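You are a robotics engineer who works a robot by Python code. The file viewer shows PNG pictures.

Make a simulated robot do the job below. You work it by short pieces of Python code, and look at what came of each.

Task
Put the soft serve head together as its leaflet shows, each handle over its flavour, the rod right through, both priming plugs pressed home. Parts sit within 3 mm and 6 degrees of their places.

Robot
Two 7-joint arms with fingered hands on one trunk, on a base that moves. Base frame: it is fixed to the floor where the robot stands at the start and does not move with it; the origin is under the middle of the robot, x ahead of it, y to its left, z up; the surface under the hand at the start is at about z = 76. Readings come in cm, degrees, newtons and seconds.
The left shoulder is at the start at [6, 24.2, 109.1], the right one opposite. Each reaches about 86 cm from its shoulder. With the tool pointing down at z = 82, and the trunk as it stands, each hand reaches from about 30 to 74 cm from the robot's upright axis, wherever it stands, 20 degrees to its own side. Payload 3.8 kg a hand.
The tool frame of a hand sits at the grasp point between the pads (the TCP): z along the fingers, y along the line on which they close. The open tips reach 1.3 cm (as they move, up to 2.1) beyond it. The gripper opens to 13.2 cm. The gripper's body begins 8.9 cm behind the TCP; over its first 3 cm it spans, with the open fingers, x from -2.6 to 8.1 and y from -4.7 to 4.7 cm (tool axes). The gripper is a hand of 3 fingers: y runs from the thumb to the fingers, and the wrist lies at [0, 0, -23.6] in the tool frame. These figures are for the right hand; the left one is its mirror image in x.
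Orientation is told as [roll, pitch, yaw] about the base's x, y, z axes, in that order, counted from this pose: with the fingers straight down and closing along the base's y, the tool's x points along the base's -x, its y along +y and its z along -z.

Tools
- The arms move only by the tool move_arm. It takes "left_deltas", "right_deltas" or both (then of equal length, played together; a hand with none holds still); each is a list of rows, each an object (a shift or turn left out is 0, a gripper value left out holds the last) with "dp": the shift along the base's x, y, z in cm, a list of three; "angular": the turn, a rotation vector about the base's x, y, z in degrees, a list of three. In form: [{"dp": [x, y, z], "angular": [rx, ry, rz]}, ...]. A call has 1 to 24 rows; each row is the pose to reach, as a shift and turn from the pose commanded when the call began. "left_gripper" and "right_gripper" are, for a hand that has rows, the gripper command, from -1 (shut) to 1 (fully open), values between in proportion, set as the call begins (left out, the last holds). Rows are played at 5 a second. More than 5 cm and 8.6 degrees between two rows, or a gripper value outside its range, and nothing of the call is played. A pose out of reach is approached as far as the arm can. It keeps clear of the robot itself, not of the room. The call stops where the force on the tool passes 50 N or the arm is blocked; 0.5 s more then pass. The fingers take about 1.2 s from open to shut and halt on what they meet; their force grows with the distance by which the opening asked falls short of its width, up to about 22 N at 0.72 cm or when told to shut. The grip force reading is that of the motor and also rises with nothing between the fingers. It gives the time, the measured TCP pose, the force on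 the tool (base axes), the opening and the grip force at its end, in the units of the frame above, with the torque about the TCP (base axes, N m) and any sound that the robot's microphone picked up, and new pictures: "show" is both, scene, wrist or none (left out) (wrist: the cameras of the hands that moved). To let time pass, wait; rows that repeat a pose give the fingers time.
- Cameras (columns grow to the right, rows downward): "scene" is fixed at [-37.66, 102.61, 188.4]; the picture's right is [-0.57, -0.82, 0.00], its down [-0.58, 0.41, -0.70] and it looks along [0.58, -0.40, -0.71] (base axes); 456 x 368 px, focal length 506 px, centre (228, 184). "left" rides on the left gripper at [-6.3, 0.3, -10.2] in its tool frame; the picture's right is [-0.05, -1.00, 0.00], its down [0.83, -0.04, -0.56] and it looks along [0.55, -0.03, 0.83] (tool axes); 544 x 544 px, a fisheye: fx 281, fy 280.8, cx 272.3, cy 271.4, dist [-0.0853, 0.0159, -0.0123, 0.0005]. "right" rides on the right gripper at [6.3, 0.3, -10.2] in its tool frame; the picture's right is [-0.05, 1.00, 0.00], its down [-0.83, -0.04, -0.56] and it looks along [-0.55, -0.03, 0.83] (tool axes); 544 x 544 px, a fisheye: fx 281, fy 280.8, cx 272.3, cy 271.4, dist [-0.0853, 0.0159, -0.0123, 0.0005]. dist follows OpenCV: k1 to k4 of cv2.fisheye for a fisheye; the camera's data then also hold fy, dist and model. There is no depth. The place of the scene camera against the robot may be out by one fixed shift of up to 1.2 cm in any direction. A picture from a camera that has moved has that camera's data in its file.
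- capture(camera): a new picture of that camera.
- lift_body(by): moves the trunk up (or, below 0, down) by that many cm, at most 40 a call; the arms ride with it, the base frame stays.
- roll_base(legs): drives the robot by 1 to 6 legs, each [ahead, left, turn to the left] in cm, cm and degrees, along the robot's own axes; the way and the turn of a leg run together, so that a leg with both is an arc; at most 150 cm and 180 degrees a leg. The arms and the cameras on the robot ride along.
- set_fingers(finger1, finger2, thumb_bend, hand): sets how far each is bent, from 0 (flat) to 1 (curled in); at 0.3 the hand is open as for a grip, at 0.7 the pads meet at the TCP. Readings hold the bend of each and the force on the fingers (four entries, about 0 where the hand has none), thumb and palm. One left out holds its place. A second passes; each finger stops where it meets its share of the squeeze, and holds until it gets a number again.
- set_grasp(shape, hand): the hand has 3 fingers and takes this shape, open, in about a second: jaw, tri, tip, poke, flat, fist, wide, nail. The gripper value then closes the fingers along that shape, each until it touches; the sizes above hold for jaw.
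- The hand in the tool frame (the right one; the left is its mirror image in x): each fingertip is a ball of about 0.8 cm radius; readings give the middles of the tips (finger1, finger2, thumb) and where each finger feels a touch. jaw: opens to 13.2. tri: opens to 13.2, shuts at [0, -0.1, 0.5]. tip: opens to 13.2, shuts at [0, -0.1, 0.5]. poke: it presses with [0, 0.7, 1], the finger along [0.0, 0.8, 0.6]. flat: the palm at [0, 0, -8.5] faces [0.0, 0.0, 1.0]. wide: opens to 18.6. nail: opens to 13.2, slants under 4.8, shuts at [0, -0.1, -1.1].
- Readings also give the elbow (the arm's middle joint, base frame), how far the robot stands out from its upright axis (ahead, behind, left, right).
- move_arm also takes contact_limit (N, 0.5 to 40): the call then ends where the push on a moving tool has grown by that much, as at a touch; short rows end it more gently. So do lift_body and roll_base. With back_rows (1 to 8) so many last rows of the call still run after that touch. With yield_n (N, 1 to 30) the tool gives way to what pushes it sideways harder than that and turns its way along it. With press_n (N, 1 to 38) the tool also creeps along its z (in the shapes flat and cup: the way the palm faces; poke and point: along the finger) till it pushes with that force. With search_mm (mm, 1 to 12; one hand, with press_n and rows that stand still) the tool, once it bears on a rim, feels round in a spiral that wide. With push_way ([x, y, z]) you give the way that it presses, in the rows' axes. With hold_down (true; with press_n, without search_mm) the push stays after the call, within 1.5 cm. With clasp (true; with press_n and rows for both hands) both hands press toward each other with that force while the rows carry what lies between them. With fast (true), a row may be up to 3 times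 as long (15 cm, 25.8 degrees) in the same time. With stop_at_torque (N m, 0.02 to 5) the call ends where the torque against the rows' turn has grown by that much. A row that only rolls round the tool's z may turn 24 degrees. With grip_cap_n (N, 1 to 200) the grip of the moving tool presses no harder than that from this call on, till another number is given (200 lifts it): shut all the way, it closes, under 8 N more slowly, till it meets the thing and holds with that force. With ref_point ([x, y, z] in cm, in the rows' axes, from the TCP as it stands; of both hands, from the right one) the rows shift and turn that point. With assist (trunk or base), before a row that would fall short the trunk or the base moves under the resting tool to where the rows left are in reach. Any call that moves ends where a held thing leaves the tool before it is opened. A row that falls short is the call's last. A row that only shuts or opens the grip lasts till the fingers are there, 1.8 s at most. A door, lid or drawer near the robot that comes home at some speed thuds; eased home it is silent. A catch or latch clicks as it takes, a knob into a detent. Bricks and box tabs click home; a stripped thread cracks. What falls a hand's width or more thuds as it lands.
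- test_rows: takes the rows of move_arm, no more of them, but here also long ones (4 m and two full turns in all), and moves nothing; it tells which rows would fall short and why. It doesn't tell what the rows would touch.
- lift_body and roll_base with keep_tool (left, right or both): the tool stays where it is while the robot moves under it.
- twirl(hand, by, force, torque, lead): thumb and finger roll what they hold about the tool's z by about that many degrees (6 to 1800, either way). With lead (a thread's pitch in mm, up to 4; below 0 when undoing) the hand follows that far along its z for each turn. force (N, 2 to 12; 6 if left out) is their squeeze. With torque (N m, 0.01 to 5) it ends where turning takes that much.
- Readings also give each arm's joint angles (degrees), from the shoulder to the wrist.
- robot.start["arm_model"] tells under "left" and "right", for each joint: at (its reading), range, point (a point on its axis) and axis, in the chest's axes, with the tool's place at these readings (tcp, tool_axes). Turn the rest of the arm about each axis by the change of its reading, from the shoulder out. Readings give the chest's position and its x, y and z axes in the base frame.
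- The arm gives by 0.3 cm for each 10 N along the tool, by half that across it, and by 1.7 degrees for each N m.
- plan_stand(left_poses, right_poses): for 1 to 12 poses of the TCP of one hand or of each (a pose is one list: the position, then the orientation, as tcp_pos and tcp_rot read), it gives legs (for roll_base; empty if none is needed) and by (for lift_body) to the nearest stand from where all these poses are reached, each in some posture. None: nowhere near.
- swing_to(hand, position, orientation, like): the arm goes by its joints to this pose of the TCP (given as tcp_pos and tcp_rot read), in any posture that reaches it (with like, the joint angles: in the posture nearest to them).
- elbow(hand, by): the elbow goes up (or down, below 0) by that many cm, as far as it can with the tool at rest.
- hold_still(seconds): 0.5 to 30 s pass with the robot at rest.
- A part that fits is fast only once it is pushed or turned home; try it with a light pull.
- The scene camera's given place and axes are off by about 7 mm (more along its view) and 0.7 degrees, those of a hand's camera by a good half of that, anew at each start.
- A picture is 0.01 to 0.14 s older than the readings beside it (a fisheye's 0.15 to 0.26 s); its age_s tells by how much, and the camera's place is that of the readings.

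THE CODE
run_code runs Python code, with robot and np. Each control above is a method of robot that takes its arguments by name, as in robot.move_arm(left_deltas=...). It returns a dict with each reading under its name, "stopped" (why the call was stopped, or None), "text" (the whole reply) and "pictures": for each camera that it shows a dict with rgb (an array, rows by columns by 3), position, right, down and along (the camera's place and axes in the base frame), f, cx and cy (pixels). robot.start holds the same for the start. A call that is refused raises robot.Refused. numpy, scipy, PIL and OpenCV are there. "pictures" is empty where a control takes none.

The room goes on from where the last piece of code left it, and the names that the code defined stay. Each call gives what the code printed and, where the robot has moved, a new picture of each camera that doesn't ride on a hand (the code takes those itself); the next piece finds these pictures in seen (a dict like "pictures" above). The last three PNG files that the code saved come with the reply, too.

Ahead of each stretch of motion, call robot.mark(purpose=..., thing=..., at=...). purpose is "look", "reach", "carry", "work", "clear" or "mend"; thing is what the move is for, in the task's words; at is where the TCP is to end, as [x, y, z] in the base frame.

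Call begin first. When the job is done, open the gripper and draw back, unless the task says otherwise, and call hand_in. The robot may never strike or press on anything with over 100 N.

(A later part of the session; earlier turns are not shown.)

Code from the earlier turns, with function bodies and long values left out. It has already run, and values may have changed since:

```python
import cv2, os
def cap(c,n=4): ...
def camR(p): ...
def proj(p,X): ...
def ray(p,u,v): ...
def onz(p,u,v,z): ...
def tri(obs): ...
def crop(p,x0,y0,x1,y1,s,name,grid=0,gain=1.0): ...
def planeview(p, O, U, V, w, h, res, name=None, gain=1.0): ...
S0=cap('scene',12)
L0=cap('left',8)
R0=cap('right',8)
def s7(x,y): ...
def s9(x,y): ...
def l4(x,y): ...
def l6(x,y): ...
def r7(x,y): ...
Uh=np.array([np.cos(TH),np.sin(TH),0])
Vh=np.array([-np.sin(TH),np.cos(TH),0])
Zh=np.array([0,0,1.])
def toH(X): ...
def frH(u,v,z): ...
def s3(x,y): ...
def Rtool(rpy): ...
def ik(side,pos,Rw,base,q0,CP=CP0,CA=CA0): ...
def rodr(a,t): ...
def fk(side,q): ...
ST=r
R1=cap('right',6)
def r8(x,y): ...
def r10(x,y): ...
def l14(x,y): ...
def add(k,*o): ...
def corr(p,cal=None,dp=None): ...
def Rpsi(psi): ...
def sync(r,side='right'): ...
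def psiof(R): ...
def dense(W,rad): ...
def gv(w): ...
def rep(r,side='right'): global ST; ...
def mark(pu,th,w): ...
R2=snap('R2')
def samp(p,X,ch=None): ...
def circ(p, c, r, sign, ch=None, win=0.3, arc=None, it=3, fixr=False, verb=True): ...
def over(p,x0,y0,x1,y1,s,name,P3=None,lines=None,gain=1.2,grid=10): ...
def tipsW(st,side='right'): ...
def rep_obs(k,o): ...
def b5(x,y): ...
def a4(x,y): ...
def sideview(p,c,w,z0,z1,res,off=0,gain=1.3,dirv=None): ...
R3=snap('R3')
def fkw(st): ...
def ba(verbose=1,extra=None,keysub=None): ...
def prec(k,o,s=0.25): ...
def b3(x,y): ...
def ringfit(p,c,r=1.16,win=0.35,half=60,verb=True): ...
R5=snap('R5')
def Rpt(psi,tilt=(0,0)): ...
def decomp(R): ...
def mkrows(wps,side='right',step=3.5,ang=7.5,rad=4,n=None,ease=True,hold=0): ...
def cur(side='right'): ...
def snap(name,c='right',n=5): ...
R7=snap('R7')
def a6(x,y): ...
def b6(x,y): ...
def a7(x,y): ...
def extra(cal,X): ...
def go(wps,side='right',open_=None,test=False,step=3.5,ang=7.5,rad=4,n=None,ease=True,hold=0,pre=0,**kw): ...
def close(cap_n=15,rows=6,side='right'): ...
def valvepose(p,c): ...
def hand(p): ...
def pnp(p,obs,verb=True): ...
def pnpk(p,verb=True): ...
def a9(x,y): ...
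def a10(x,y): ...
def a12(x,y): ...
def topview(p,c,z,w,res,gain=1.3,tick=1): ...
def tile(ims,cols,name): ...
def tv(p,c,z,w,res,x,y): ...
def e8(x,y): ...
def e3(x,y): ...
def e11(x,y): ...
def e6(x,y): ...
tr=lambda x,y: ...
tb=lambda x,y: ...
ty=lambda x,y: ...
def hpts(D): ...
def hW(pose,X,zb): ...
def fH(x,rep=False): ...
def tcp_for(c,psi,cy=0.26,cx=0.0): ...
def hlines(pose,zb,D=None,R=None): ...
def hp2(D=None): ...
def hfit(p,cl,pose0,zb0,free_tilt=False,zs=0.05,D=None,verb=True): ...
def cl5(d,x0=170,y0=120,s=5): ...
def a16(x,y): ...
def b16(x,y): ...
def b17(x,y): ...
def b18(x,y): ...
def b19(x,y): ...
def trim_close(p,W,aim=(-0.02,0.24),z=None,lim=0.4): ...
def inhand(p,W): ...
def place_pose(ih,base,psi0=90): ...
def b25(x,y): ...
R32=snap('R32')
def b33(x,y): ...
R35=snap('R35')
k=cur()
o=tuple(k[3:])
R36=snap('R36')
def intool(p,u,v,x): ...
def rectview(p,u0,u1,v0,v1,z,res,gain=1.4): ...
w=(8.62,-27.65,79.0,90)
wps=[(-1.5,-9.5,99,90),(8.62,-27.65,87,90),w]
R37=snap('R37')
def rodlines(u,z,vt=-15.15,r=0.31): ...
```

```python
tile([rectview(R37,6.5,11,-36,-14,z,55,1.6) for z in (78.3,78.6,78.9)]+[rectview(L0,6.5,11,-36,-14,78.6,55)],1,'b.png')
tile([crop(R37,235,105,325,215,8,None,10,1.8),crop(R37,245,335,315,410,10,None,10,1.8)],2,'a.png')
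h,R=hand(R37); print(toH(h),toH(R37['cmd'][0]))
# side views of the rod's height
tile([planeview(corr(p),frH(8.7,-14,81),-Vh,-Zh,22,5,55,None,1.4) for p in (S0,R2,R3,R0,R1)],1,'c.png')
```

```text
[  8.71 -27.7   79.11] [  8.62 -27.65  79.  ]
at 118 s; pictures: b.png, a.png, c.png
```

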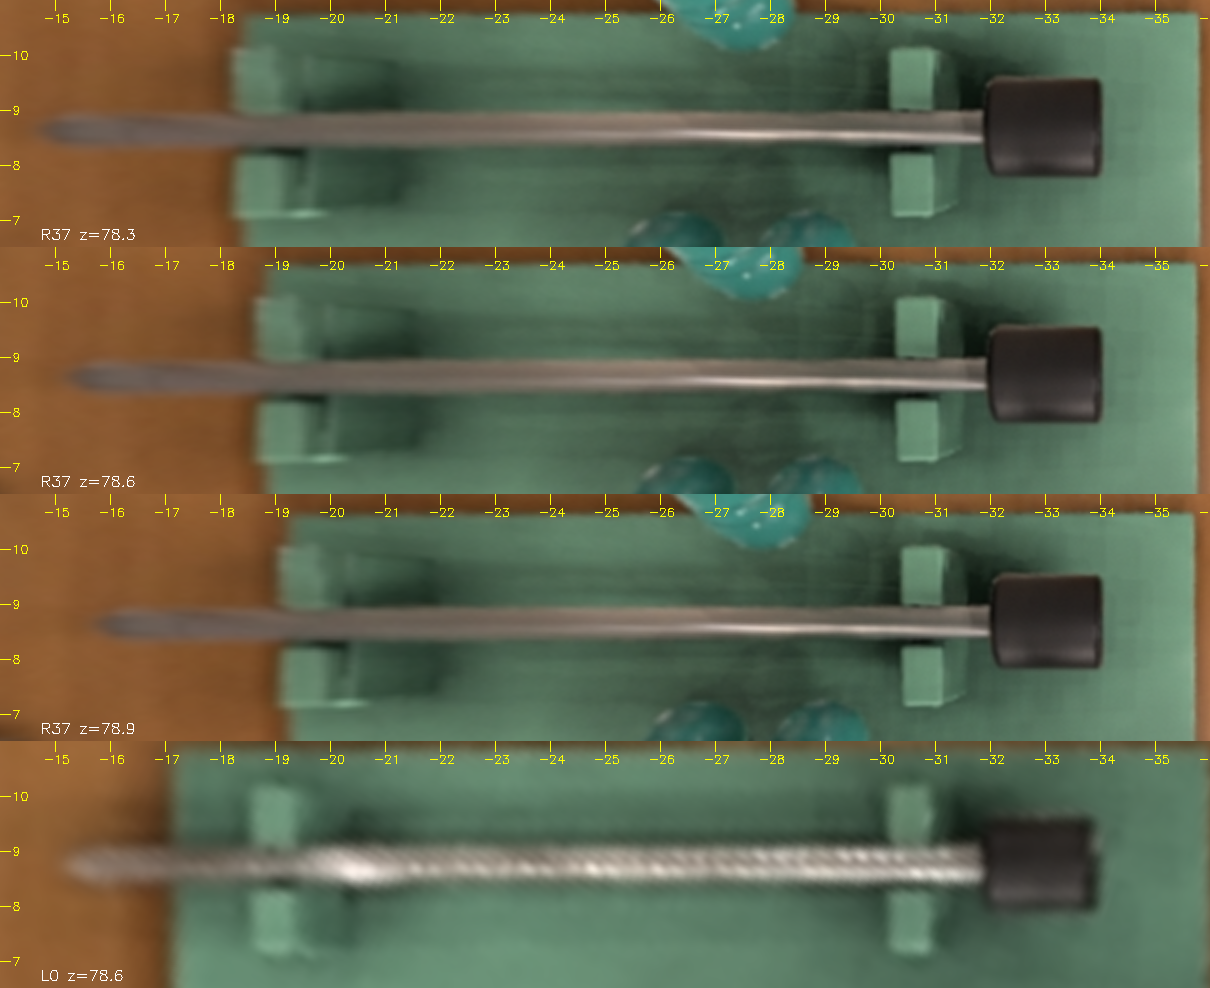

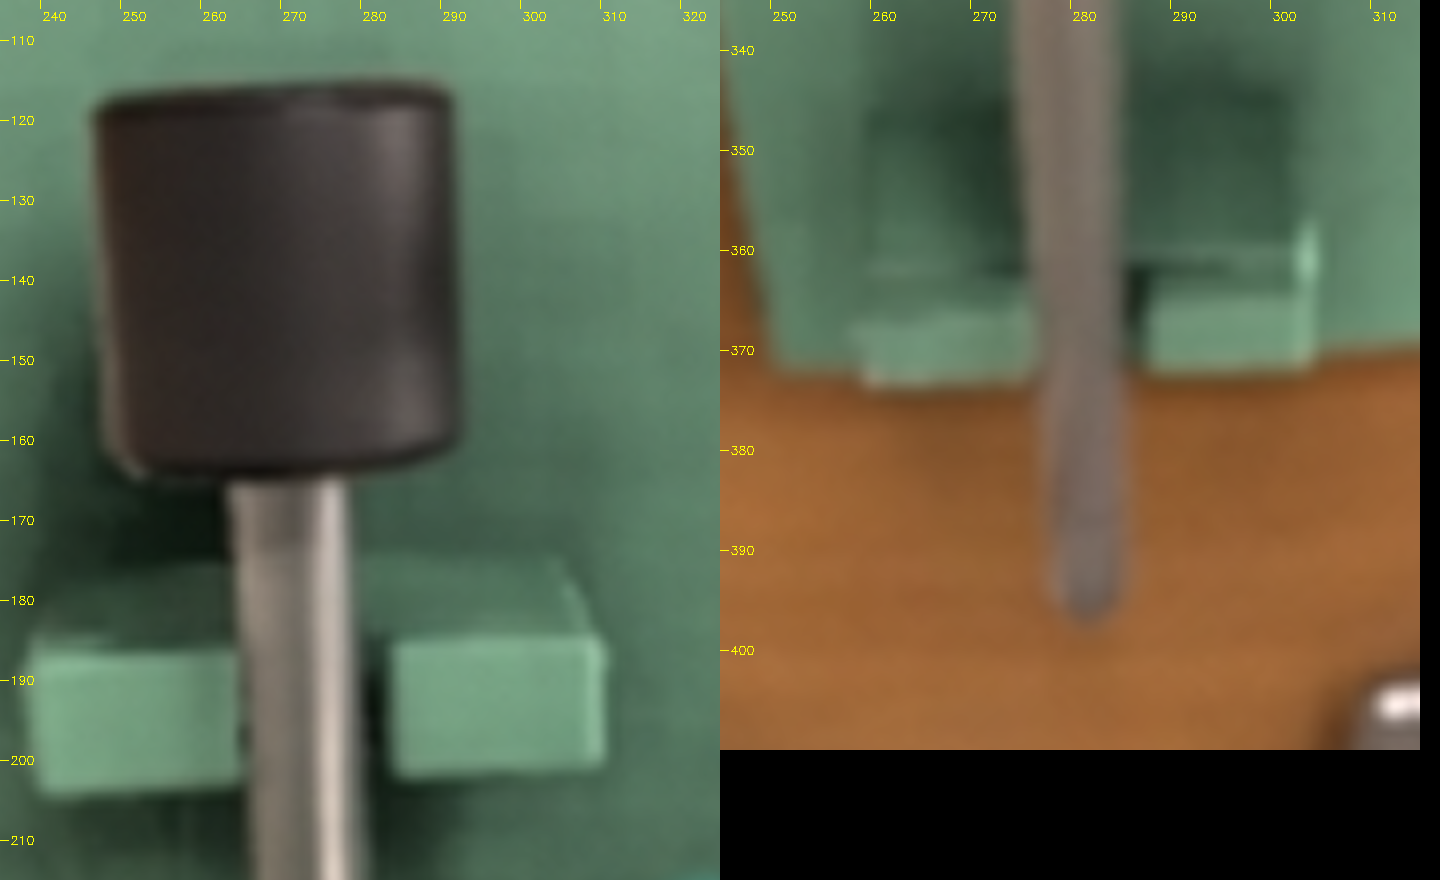

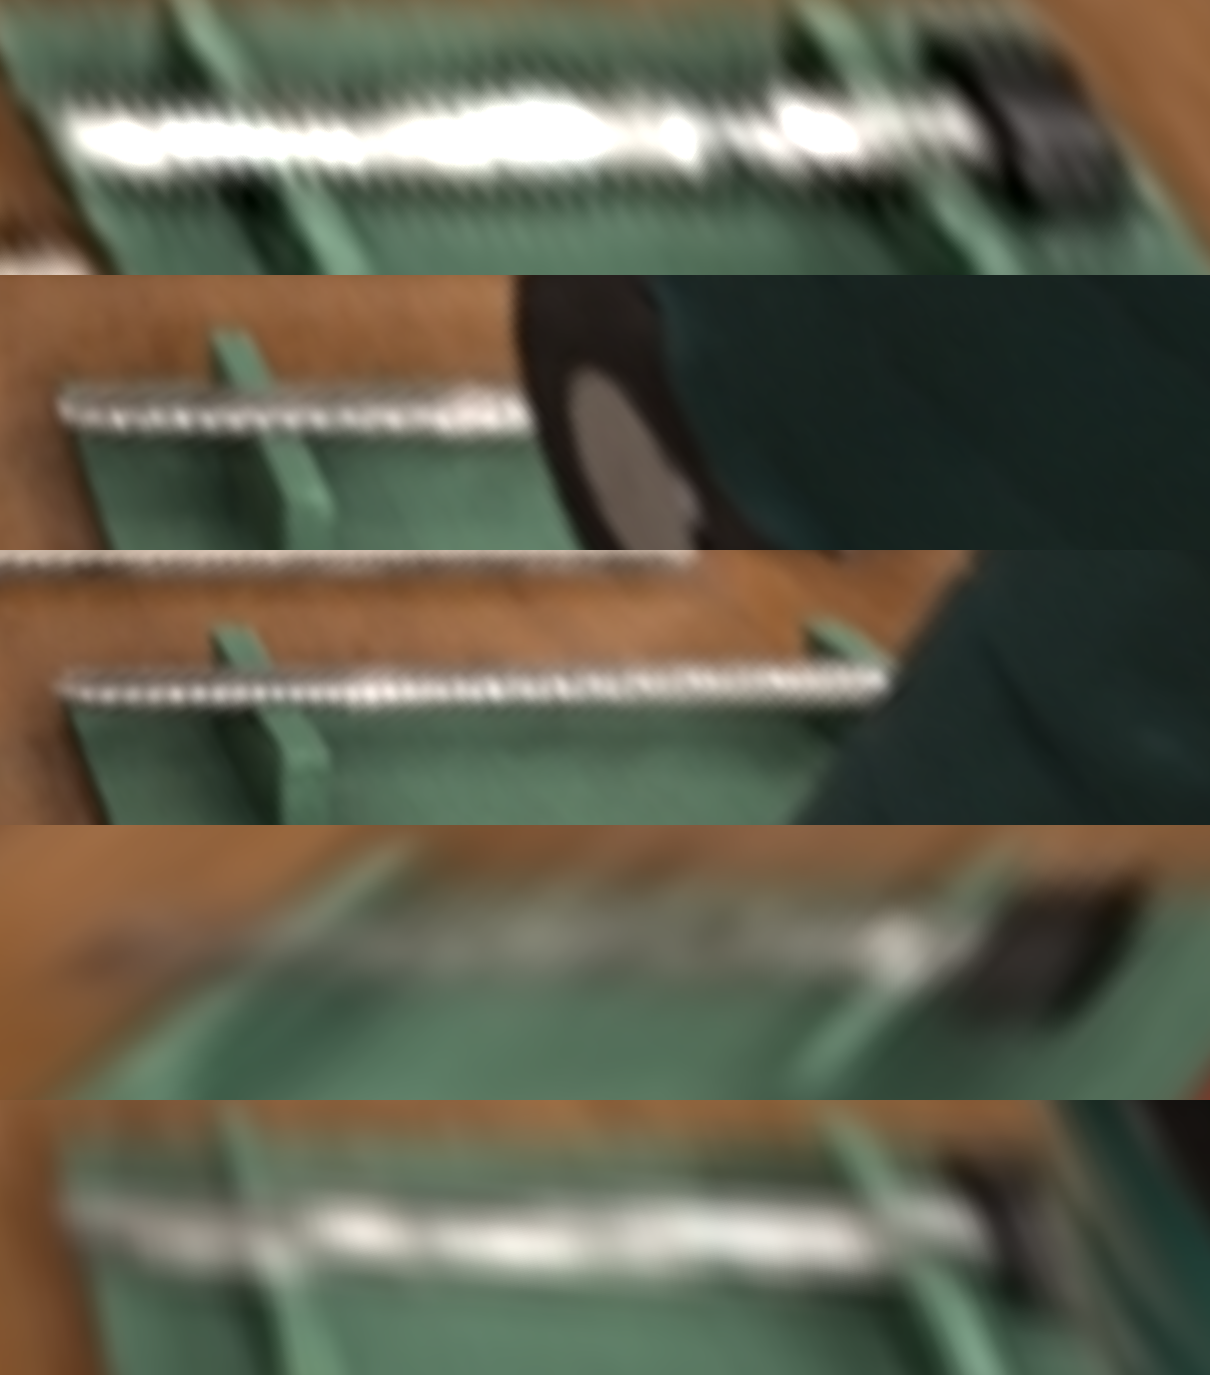

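```python
k=cur()
r=go([(k[0]+0.03,k[1],k[2]-0.08,k[3])],open_=0,n=1,ease=False,hold=7,grip_cap_n=18)
R38=snap('R38')
tile([over(p,200,90,360,420,3.5,None,P3={},gain=1.6) for p in (R37,R38)],2,'b.png')
```

```text
t 120.5 stopped: None | uvz [  8.63 -27.53  79.11] rot [0.1, 0.3, 112.5] psi 90.2 | F [-0.14  0.71  1.2 ] T [-0.03 -0.01 -0.01] | w 0.22 gf 18.0
   ff [6.8, 7.5, 0.0, 0.0, 14.9, 0.0] tips [[1.18, 0.89, 0.51], [-1.17, 0.88, 0.47], [0.0, -0.68, 0.32]] q [98.4, 52.8, -76.3, 73.1, 88.6, -80.8, -138.2]
    ["right joints allow a turn about the tool's z of: [310.0, -30.0]"]
   read-cmd [-0.02  0.12  0.19]
   touch [[1.17, 0.38, 0.7], [-1.09, 0.27, 0.69], [-0.03, -0.23, 0.68]]
at 121 s; pictures: scene, b.png
```

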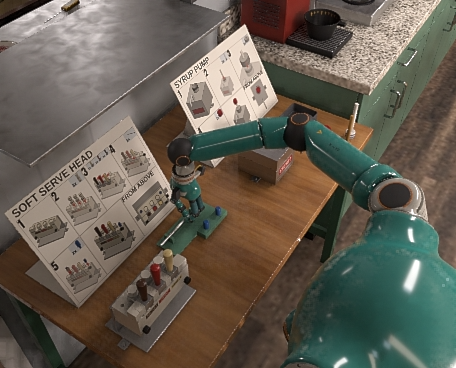

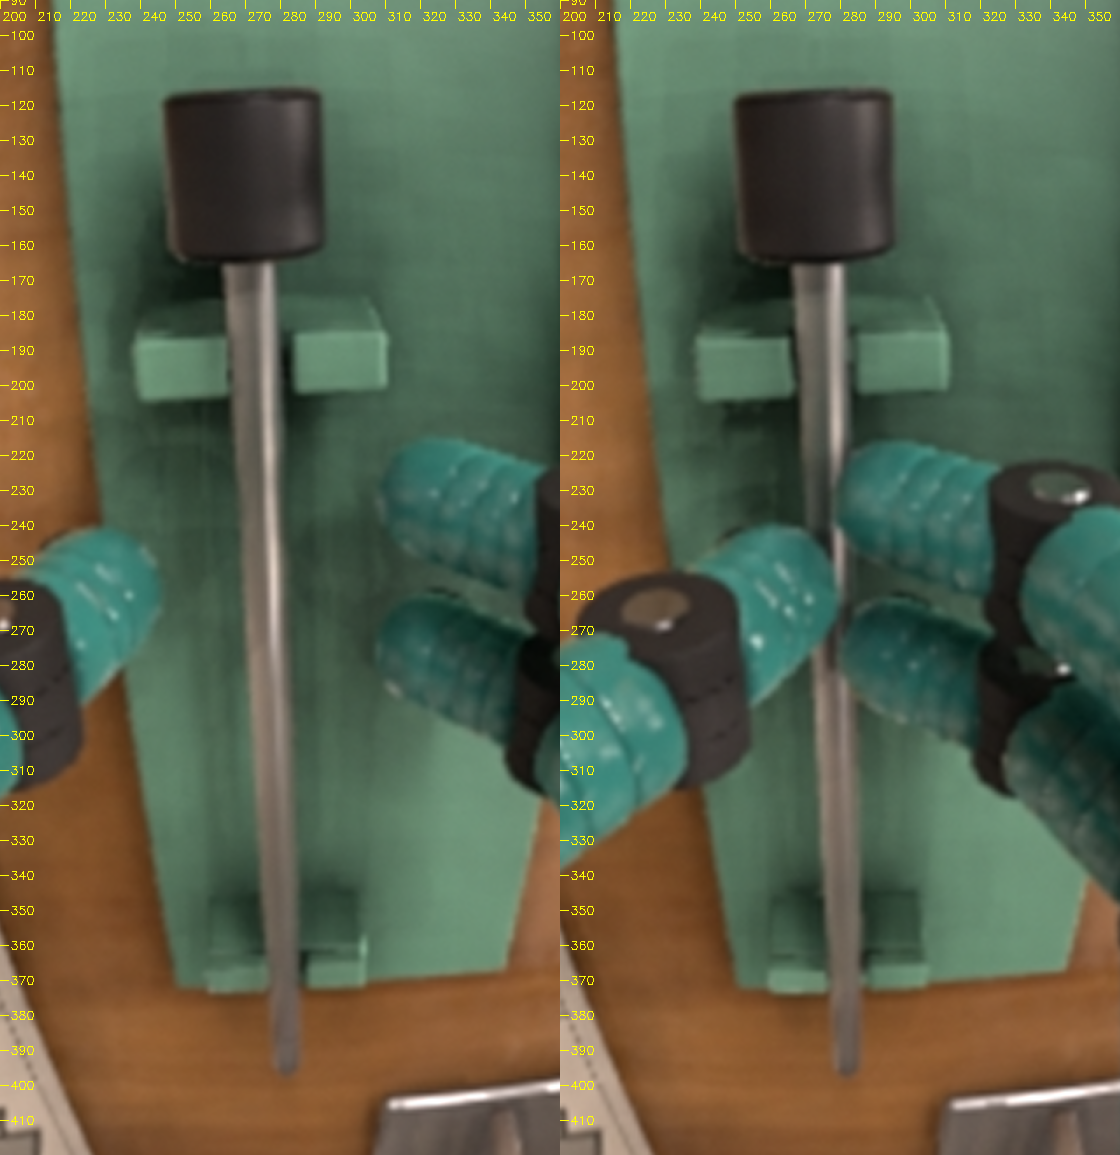

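```python
k=cur(); mark('mend','rod',(k[0],k[1],k[2]-0.42))
r=go([(k[0],k[1],k[2]-0.42,k[3])],open_=1.3,pre=2,n=2,ease=False)
r=close(18,rows=7)
R39=snap('R39')
tile([over(p,200,90,360,420,3.5,None,P3={},gain=1.6) for p in (R38,R39)],2,'b.png')
```

```text
t 122.4 stopped: None | uvz [  8.82 -27.49  78.61] rot [0.1, 0.3, 112.5] psi 90.2 | F [ 0.22 -0.52  0.6 ] T [-0.02  0.01 -0.01] | w 1.27 gf 0.0
   ff [0.1, 0.0, 0.1, 0.1, 0.1, 0.1] tips [[1.24, 1.43, 0.47], [-1.3, 1.32, 0.5], [0.03, -1.68, 0.37]] q [98.1, 52.4, -76.4, 72.8, 88.3, -80.4, -138.2]
    ["right joints allow a turn about the tool's z of: [310.0, -30.0]"]
   read-cmd [0.17 0.16 0.11]
t 124.6 stopped: None | uvz [  8.81 -27.48  78.61] rot [0.1, 0.3, 112.5] psi 90.2 | F [ 0.02  0.32 -0.3 ] T [0.03 0.02 0.  ] | w 0.0 gf 18.1
   ff [0.0, 0.2, 0.0, 0.1, 0.0, 0.1] tips [[1.17, 0.27, 0.24], [-1.24, 0.32, 0.38], [-0.03, -0.16, 0.1]] q [98.1, 52.4, -76.4, 72.8, 88.3, -80.4, -138.2]
    ["right joints allow a turn about the tool's z of: [310.0, -30.0]"]
   touch None
at 125 s; pictures: scene, b.png
```

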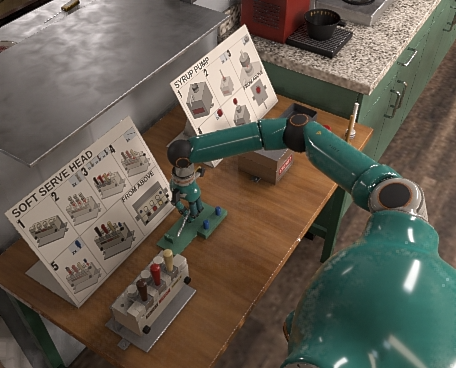

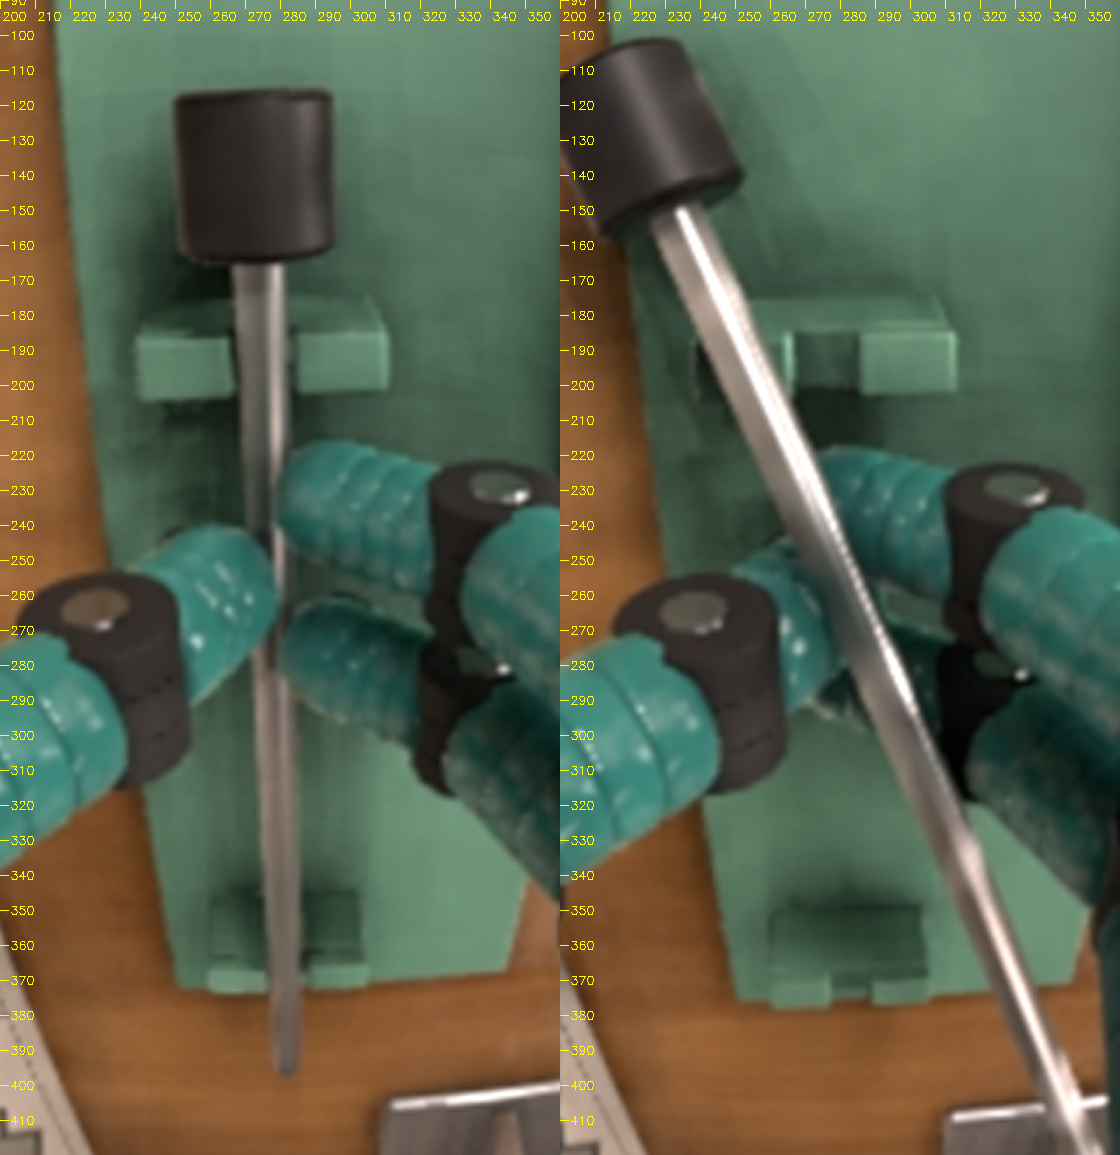

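```python
r=robot.hold_still(seconds=1.0); rep(r); print(r.get('right_touch'))
R40=snap('R40'); S2=snap('S2','scene',8)
over(R40,0,0,544,544,2,'a.png',P3={},grid=50,gain=1.4)
crop(S2,140,170,240,270,10,'b.png',10,1.3)
```

```text
t 125.6 stopped: None | uvz [  8.81 -27.49  78.61] rot [0.1, 0.3, 112.5] psi 90.2 | F [ 0.15 -0.17  0.1 ] T [ 0.03 -0.    0.03] | w 0.0 gf 17.5
   ff [0.0, 0.1, 0.1, 0.0, 0.1, 0.0] tips [[1.17, 0.27, 0.24], [-1.24, 0.32, 0.38], [-0.03, -0.16, 0.1]] q [98.1, 52.4, -76.4, 72.8, 88.3, -80.4, -138.2]
None
at 126 s; pictures: scene, a.png, b.png
```

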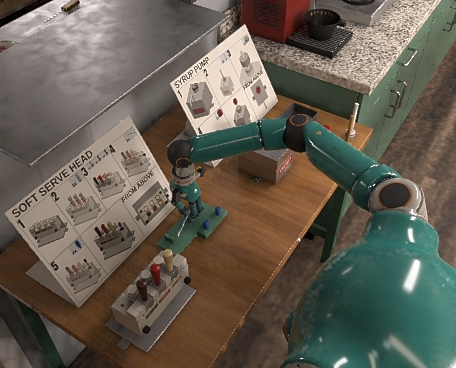

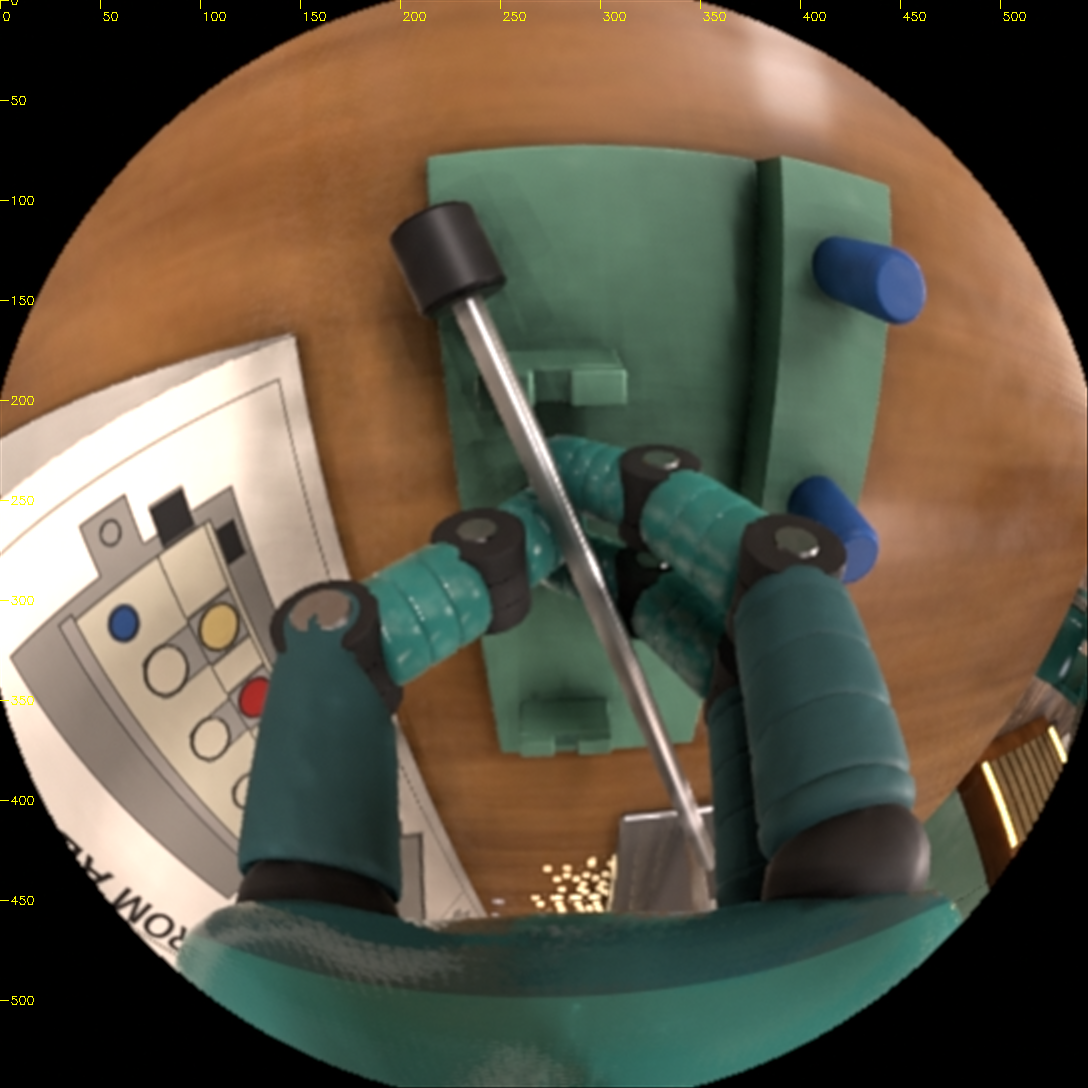

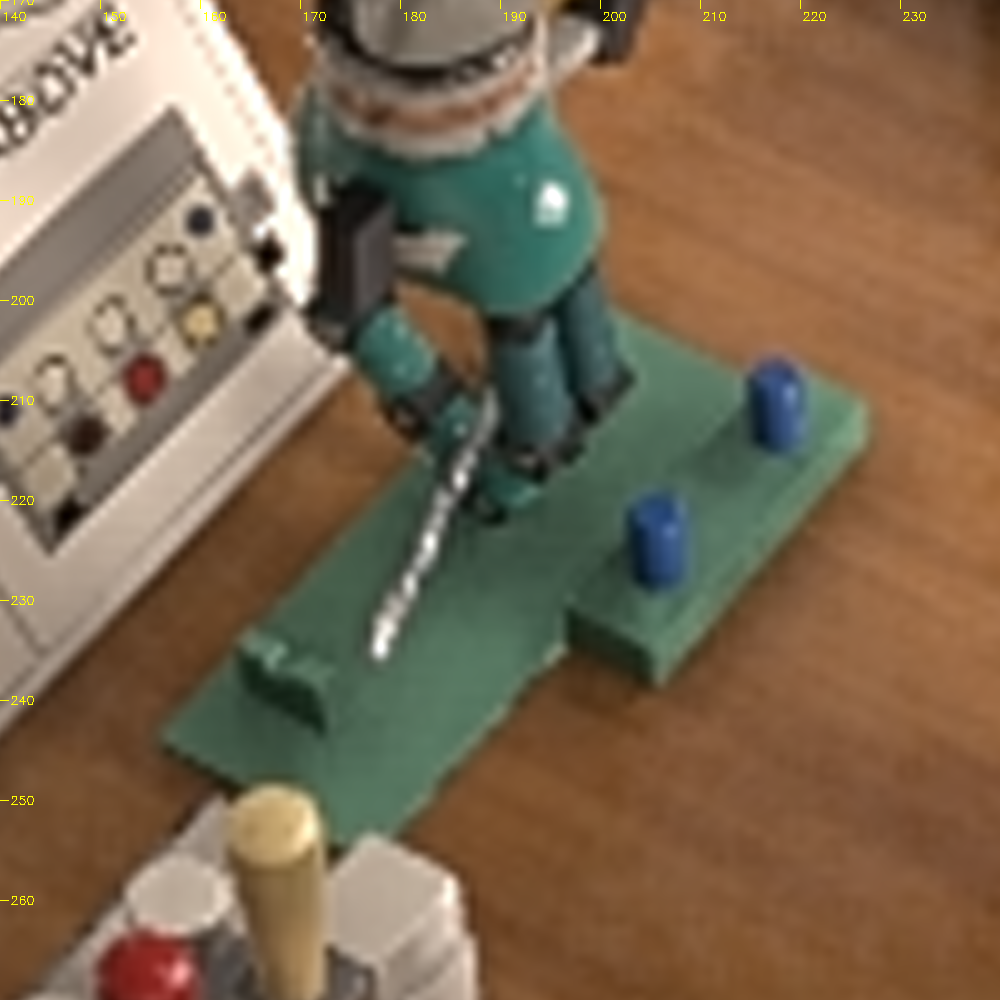

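```python
S2['name']='S2'
X,e=tri([(corr(R40),354,434),(corr(S2),177.8,235.6)]); print('tip',toH(X),e)
q=corr(R40); d=ray(q,232.5,150.5)
for t in (8.5,9,9.5,10,10.5):
    Y=q['position']+d*t; print(t,toH(Y),np.linalg.norm(Y-X))
tile([crop(R40,185,90,300,260,6,None,10,1.6),crop(R40,240,200,370,450,4.1,None,10,1.6)],2,'a.png')
print(toH(hand(R40)[0]))
```

```text
tip [  4.19 -17.58  83.06] [0.04, 0.04]
8.5 [  9.71 -32.88  80.93] 16.398595715969947
9 [  9.78 -32.81  80.44] 16.43018438431108
9.5 [  9.85 -32.74  79.95] 16.47689219328365
10 [  9.92 -32.67  79.46] 16.53859104626883
10.5 [  9.99 -32.61  78.97] 16.615113940095487
[  8.63 -27.54  78.69]
at 126 s; pictures: a.png
```

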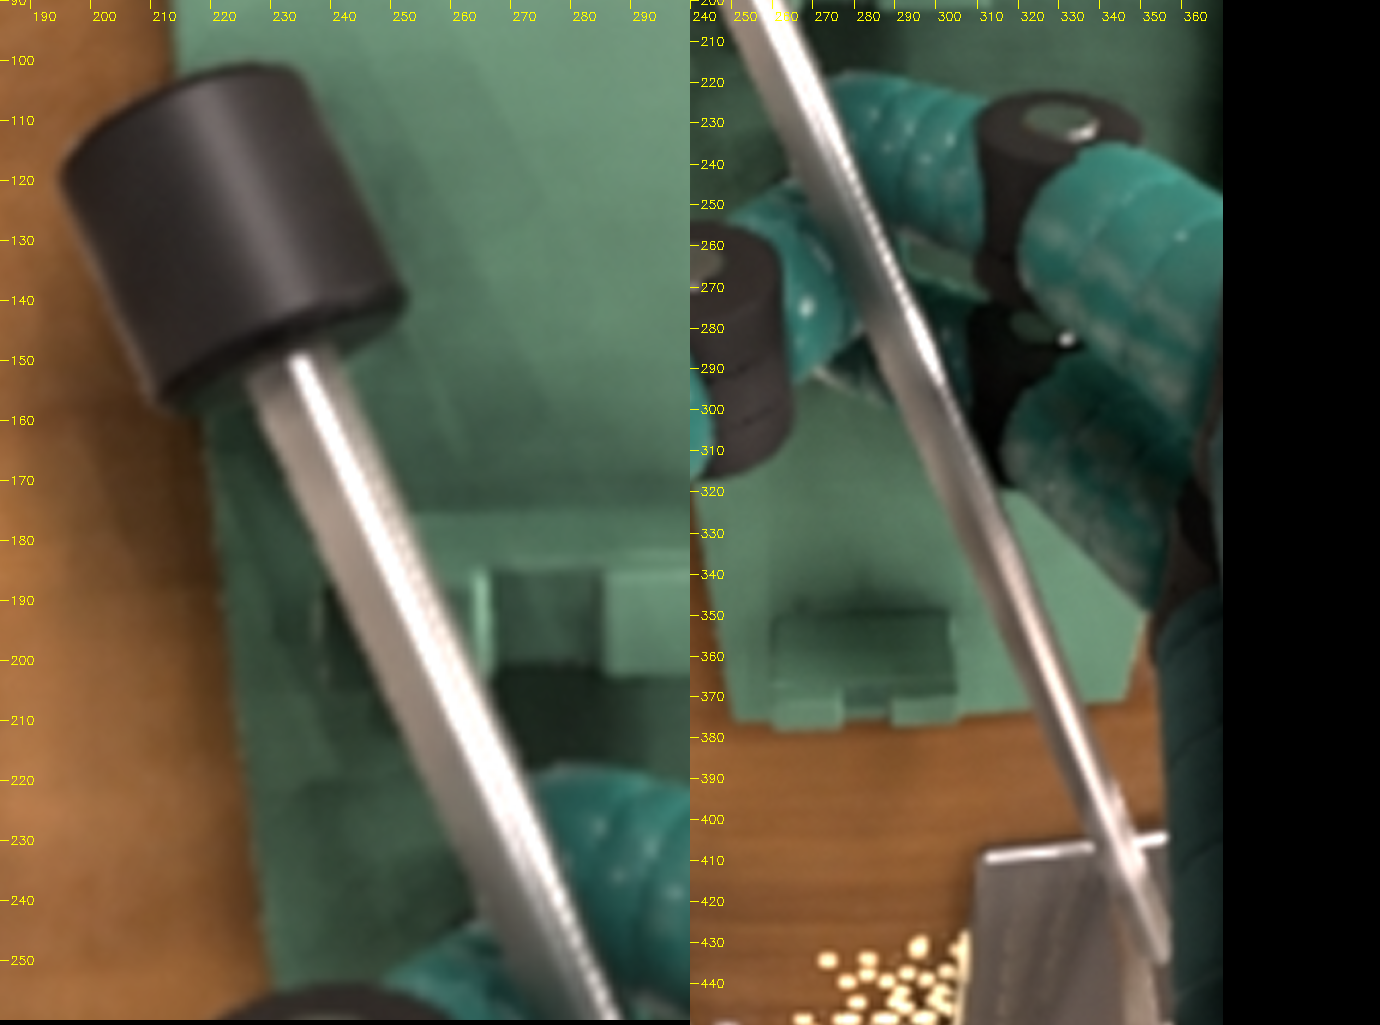

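```python
print(ST['right_bend'])
mark('mend','rod',cur())
def fing(f1,f2,th):
    r=robot.set_fingers(finger1=f1,finger2=f2,thumb_bend=th,hand='right'); rep(r); print('   bend',r['right_bend'],r.get('right_touch')); return r
r=fing(0.72,0.72,0.715)
R41=snap('R41'); S3=snap('S3','scene',6)
tile([over(R41,170,80,380,460,2.6,None,P3={},gain=1.4),crop(S3,140,170,230,270,8,None,10,1.3)],2,'a.png')
```

```text
[0.72, 0.72, 0.73]
t 126.5 stopped: None | uvz [  8.81 -27.49  78.61] rot [0.1, 0.3, 112.5] psi 90.2 | F [-0.32  0.02  0.3 ] T [-0.   -0.03  0.01] | w 0.15 gf 0.0
   ff [0.0, 0.0, 0.0, 0.1, 0.1, 0.1] tips [[1.13, 0.39, 0.4], [-1.26, 0.46, 0.29], [0.02, -0.87, 0.39]] q [98.1, 52.4, -76.4, 72.8, 88.3, -80.4, -138.2]
   bend [0.72, 0.72, 0.71] None
at 127 s; pictures: scene, a.png
```

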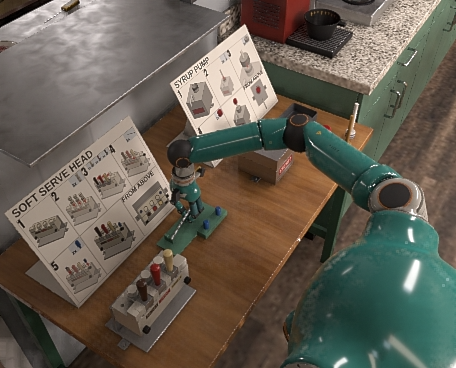

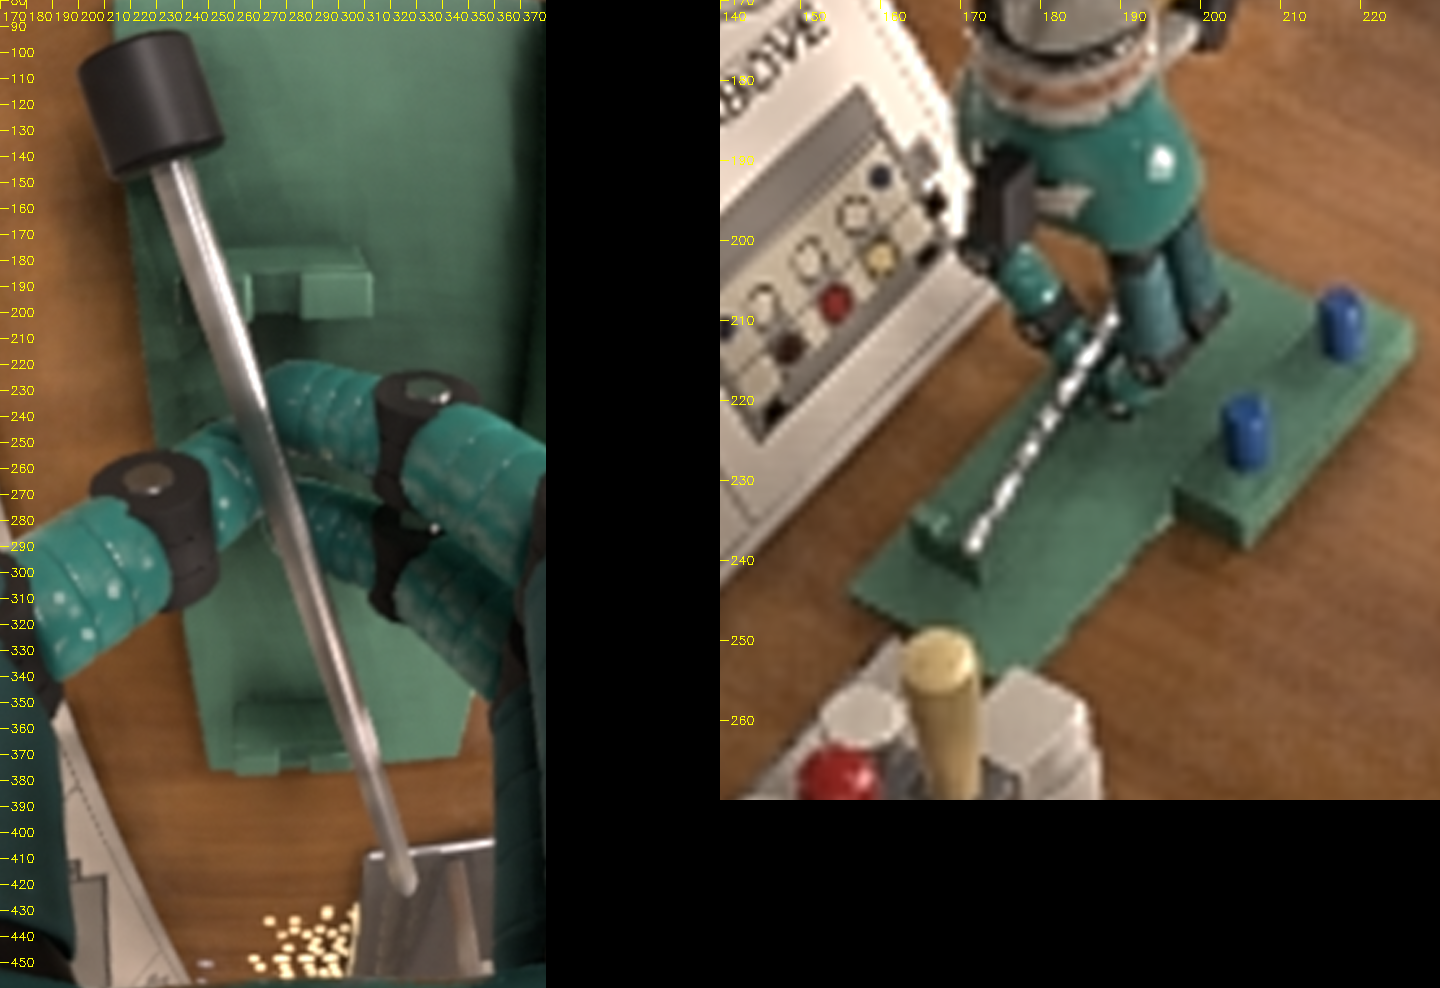

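```python
def rodpose(p,tip,S,stip,knob):
    X,e=tri([(corr(p),*tip),(corr(S),*stip)]); q=corr(p); d=ray(q,*knob)
    ts=np.linspace(9.5,13,200); t=ts[np.abs(np.linalg.norm(q['position']+ts[:,None]*d-X,axis=1)-16.7).argmin()]; Y=q['position']+t*d
    a,b=toH(X),toH(Y); print('tip',a,e,'knob face',b,'at near rest',b+(a-b)*(-30.55-b[1])/(a[1]-b[1]),'at far rest',b+(a-b)*(-18.9-b[1])/(a[1]-b[1]))
rodpose(R41,(327.5,423),S3,(171.4,238.6),(235.5,143))
r=robot.set_fingers(thumb_bend=0.69,hand='right'); rep(r)
R42=snap('R42'); S4=snap('S4','scene',6)
tile([over(R42,170,80,380,460,2.6,None,P3={},gain=1.4),crop(S4,140,170,230,270,8,None,10,1.3)],2,'a.png')
```

```text
tip [  5.7  -16.73  81.61] [0.11, 0.11] knob face [  9.74 -32.99  79.91] at near rest [  9.13 -30.55  80.16] at far rest [  6.24 -18.9   81.39]
t 127.4 stopped: None | uvz [  8.81 -27.49  78.61] rot [0.1, 0.3, 112.5] psi 90.2 | F [-0.76 -0.01 -0.6 ] T [-0.01 -0.02  0.  ] | w 0.41 gf 0.7
   ff [0.0, 0.1, 0.0, 0.1, 0.2, 0.0] tips [[1.19, 0.39, 0.22], [-1.26, 0.46, 0.29], [0.02, -1.13, 0.35]] q [98.1, 52.4, -76.4, 72.8, 88.3, -80.4, -138.2]
at 127 s; pictures: scene, a.png
```

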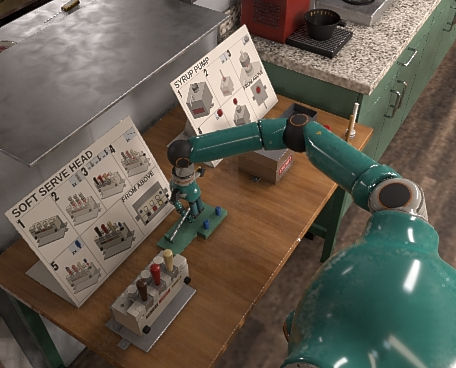

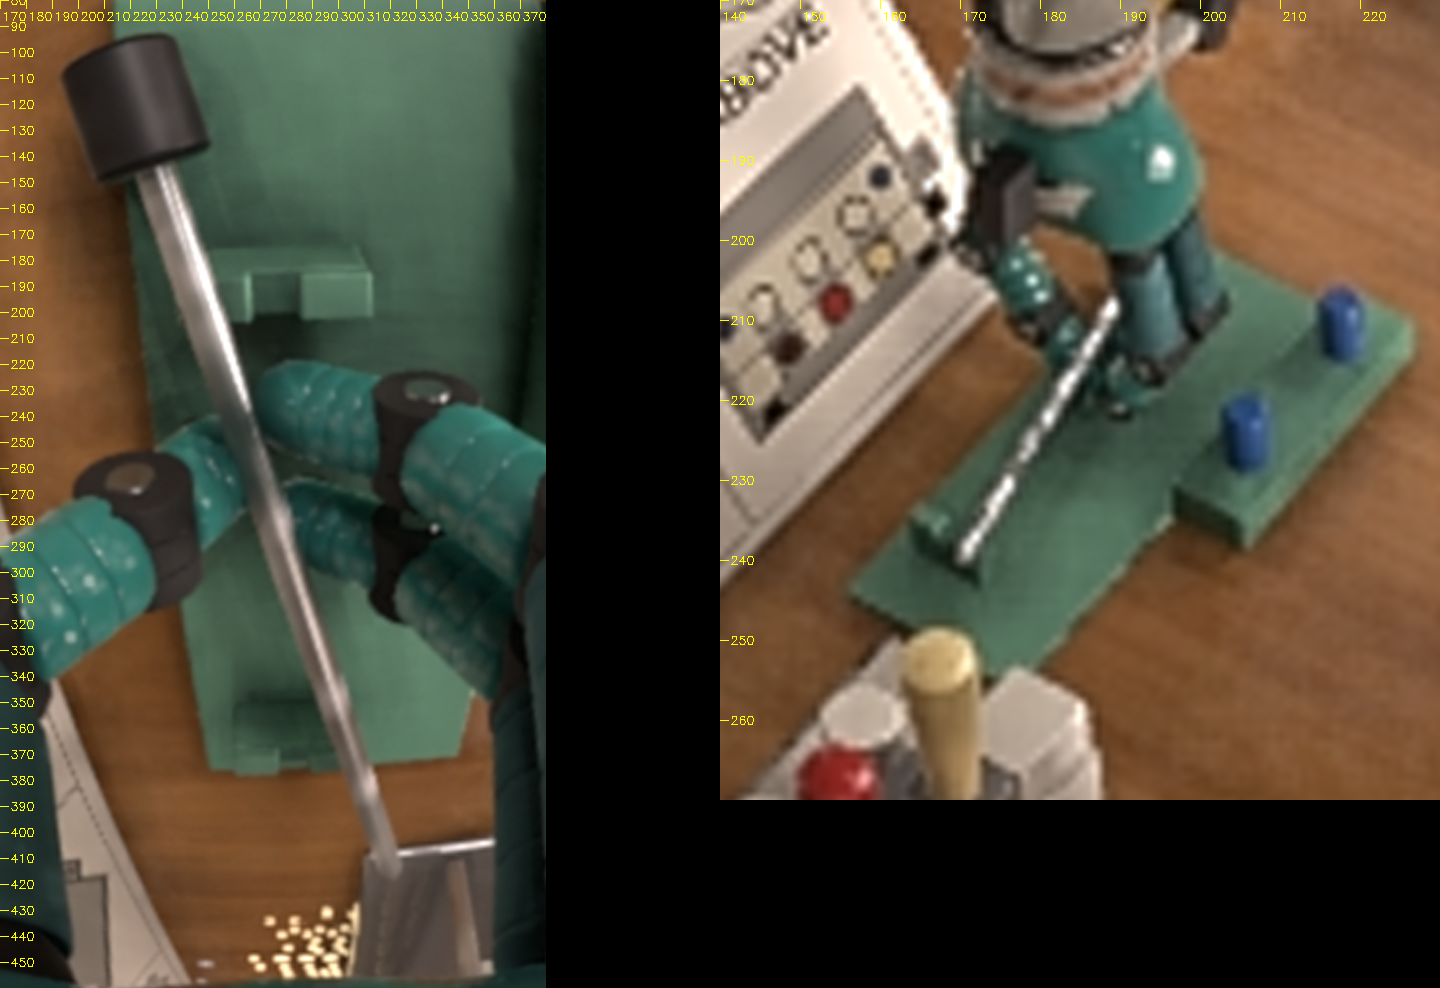

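```python
def rodpose2(p,tip,S,stip,knob,zk=78.6):
    X,e=tri([(corr(p),*tip),(corr(S),*stip)]); Y=onz(corr(p),*knob,zk)
    a,b=toH(X),toH(Y); print('tip',a,e,'knob face',b,'len %.2f'%np.linalg.norm(a-b),'at near rest',b+(a-b)*(-30.55-b[1])/(a[1]-b[1]),'at far rest',b+(a-b)*(-18.9-b[1])/(a[1]-b[1]),'yaw %.1f'%np.degrees(np.arctan2(b[0]-a[0],a[1]-b[1])))
rodpose2(R42,(321,416.5),S4,(170.2,239.8),(229.5,145.5))
k=cur()
piv=np.array([9.4,-29.7]); a=np.radians(-11); Rm2=np.array([[np.cos(a),-np.sin(a)],[np.sin(a),np.cos(a)]])
c=piv+Rm2@(k[:2]-piv); print(k,c)
r=go([(c[0],c[1],k[2],k[3]-11)],n=8,hold=2)
R43=snap('R43'); S5=snap('S5','scene',6)
tile([over(R43,170,80,380,460,2.6,None,P3={},gain=1.4),crop(S5,140,170,230,270,8,None,10,1.3)],2,'a.png')
```

```text
tip [  6.07 -16.61  80.98] [0.11, 0.11] knob face [ 10.14 -32.77  78.6 ] len 16.84 at near rest [  9.58 -30.55  78.93] at far rest [  6.65 -18.9   80.64] yaw 14.1
[  8.65 -27.65  78.5   90.     0.     0.  ] [  9.05 -27.54]
t 129.5 stopped: None | uvz [  9.13 -27.54  78.57] rot [0.1, 0.3, 101.4] psi 79.1 | F [ 0.81 -0.66 -0.6 ] T [ 0.01 -0.02 -0.05] | w 0.4 gf 0.4
   ff [0.0, 0.2, 0.1, 0.0, 0.2, 0.0] tips [[1.19, 0.39, 0.22], [-1.26, 0.46, 0.29], [0.02, -1.13, 0.35]] q [97.9, 51.6, -75.8, 71.3, 88.1, -80.7, -127.9]
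    ["right joints allow a turn about the tool's z of: [300.0, -40.0]"]
   read-cmd [ 0.08 -0.    0.07]
at 130 s; pictures: scene, a.png
```

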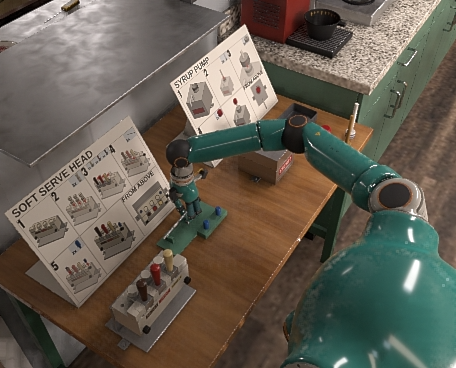

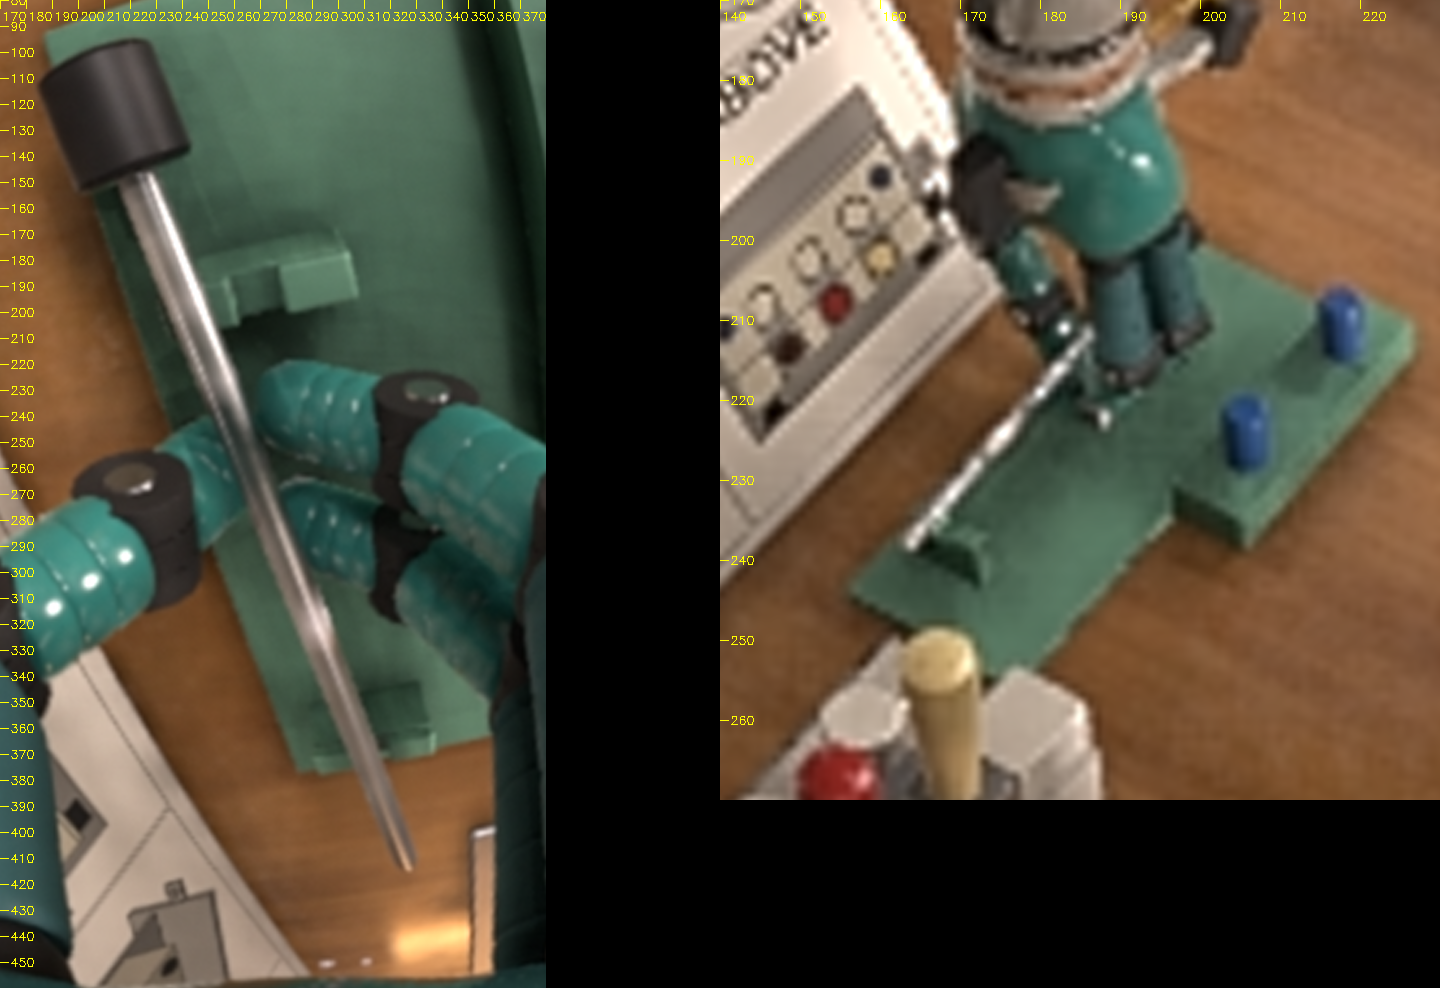

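```python
rodpose2(R43,(326.5,415),S5,(163.4,238.5),(222.5,149))
tile([rectview(R43,6.5,11.5,-36,-14,z,55,1.6) for z in (78.55,80.3)],1,'b.png')
```

```text
tip [  8.1  -16.12  80.72] [0.04, 0.04] knob face [  9.72 -32.77  78.6 ] len 16.87 at near rest [  9.5  -30.55  78.88] at far rest [  8.37 -18.9   80.36] yaw 5.6
at 130 s; pictures: b.png
```

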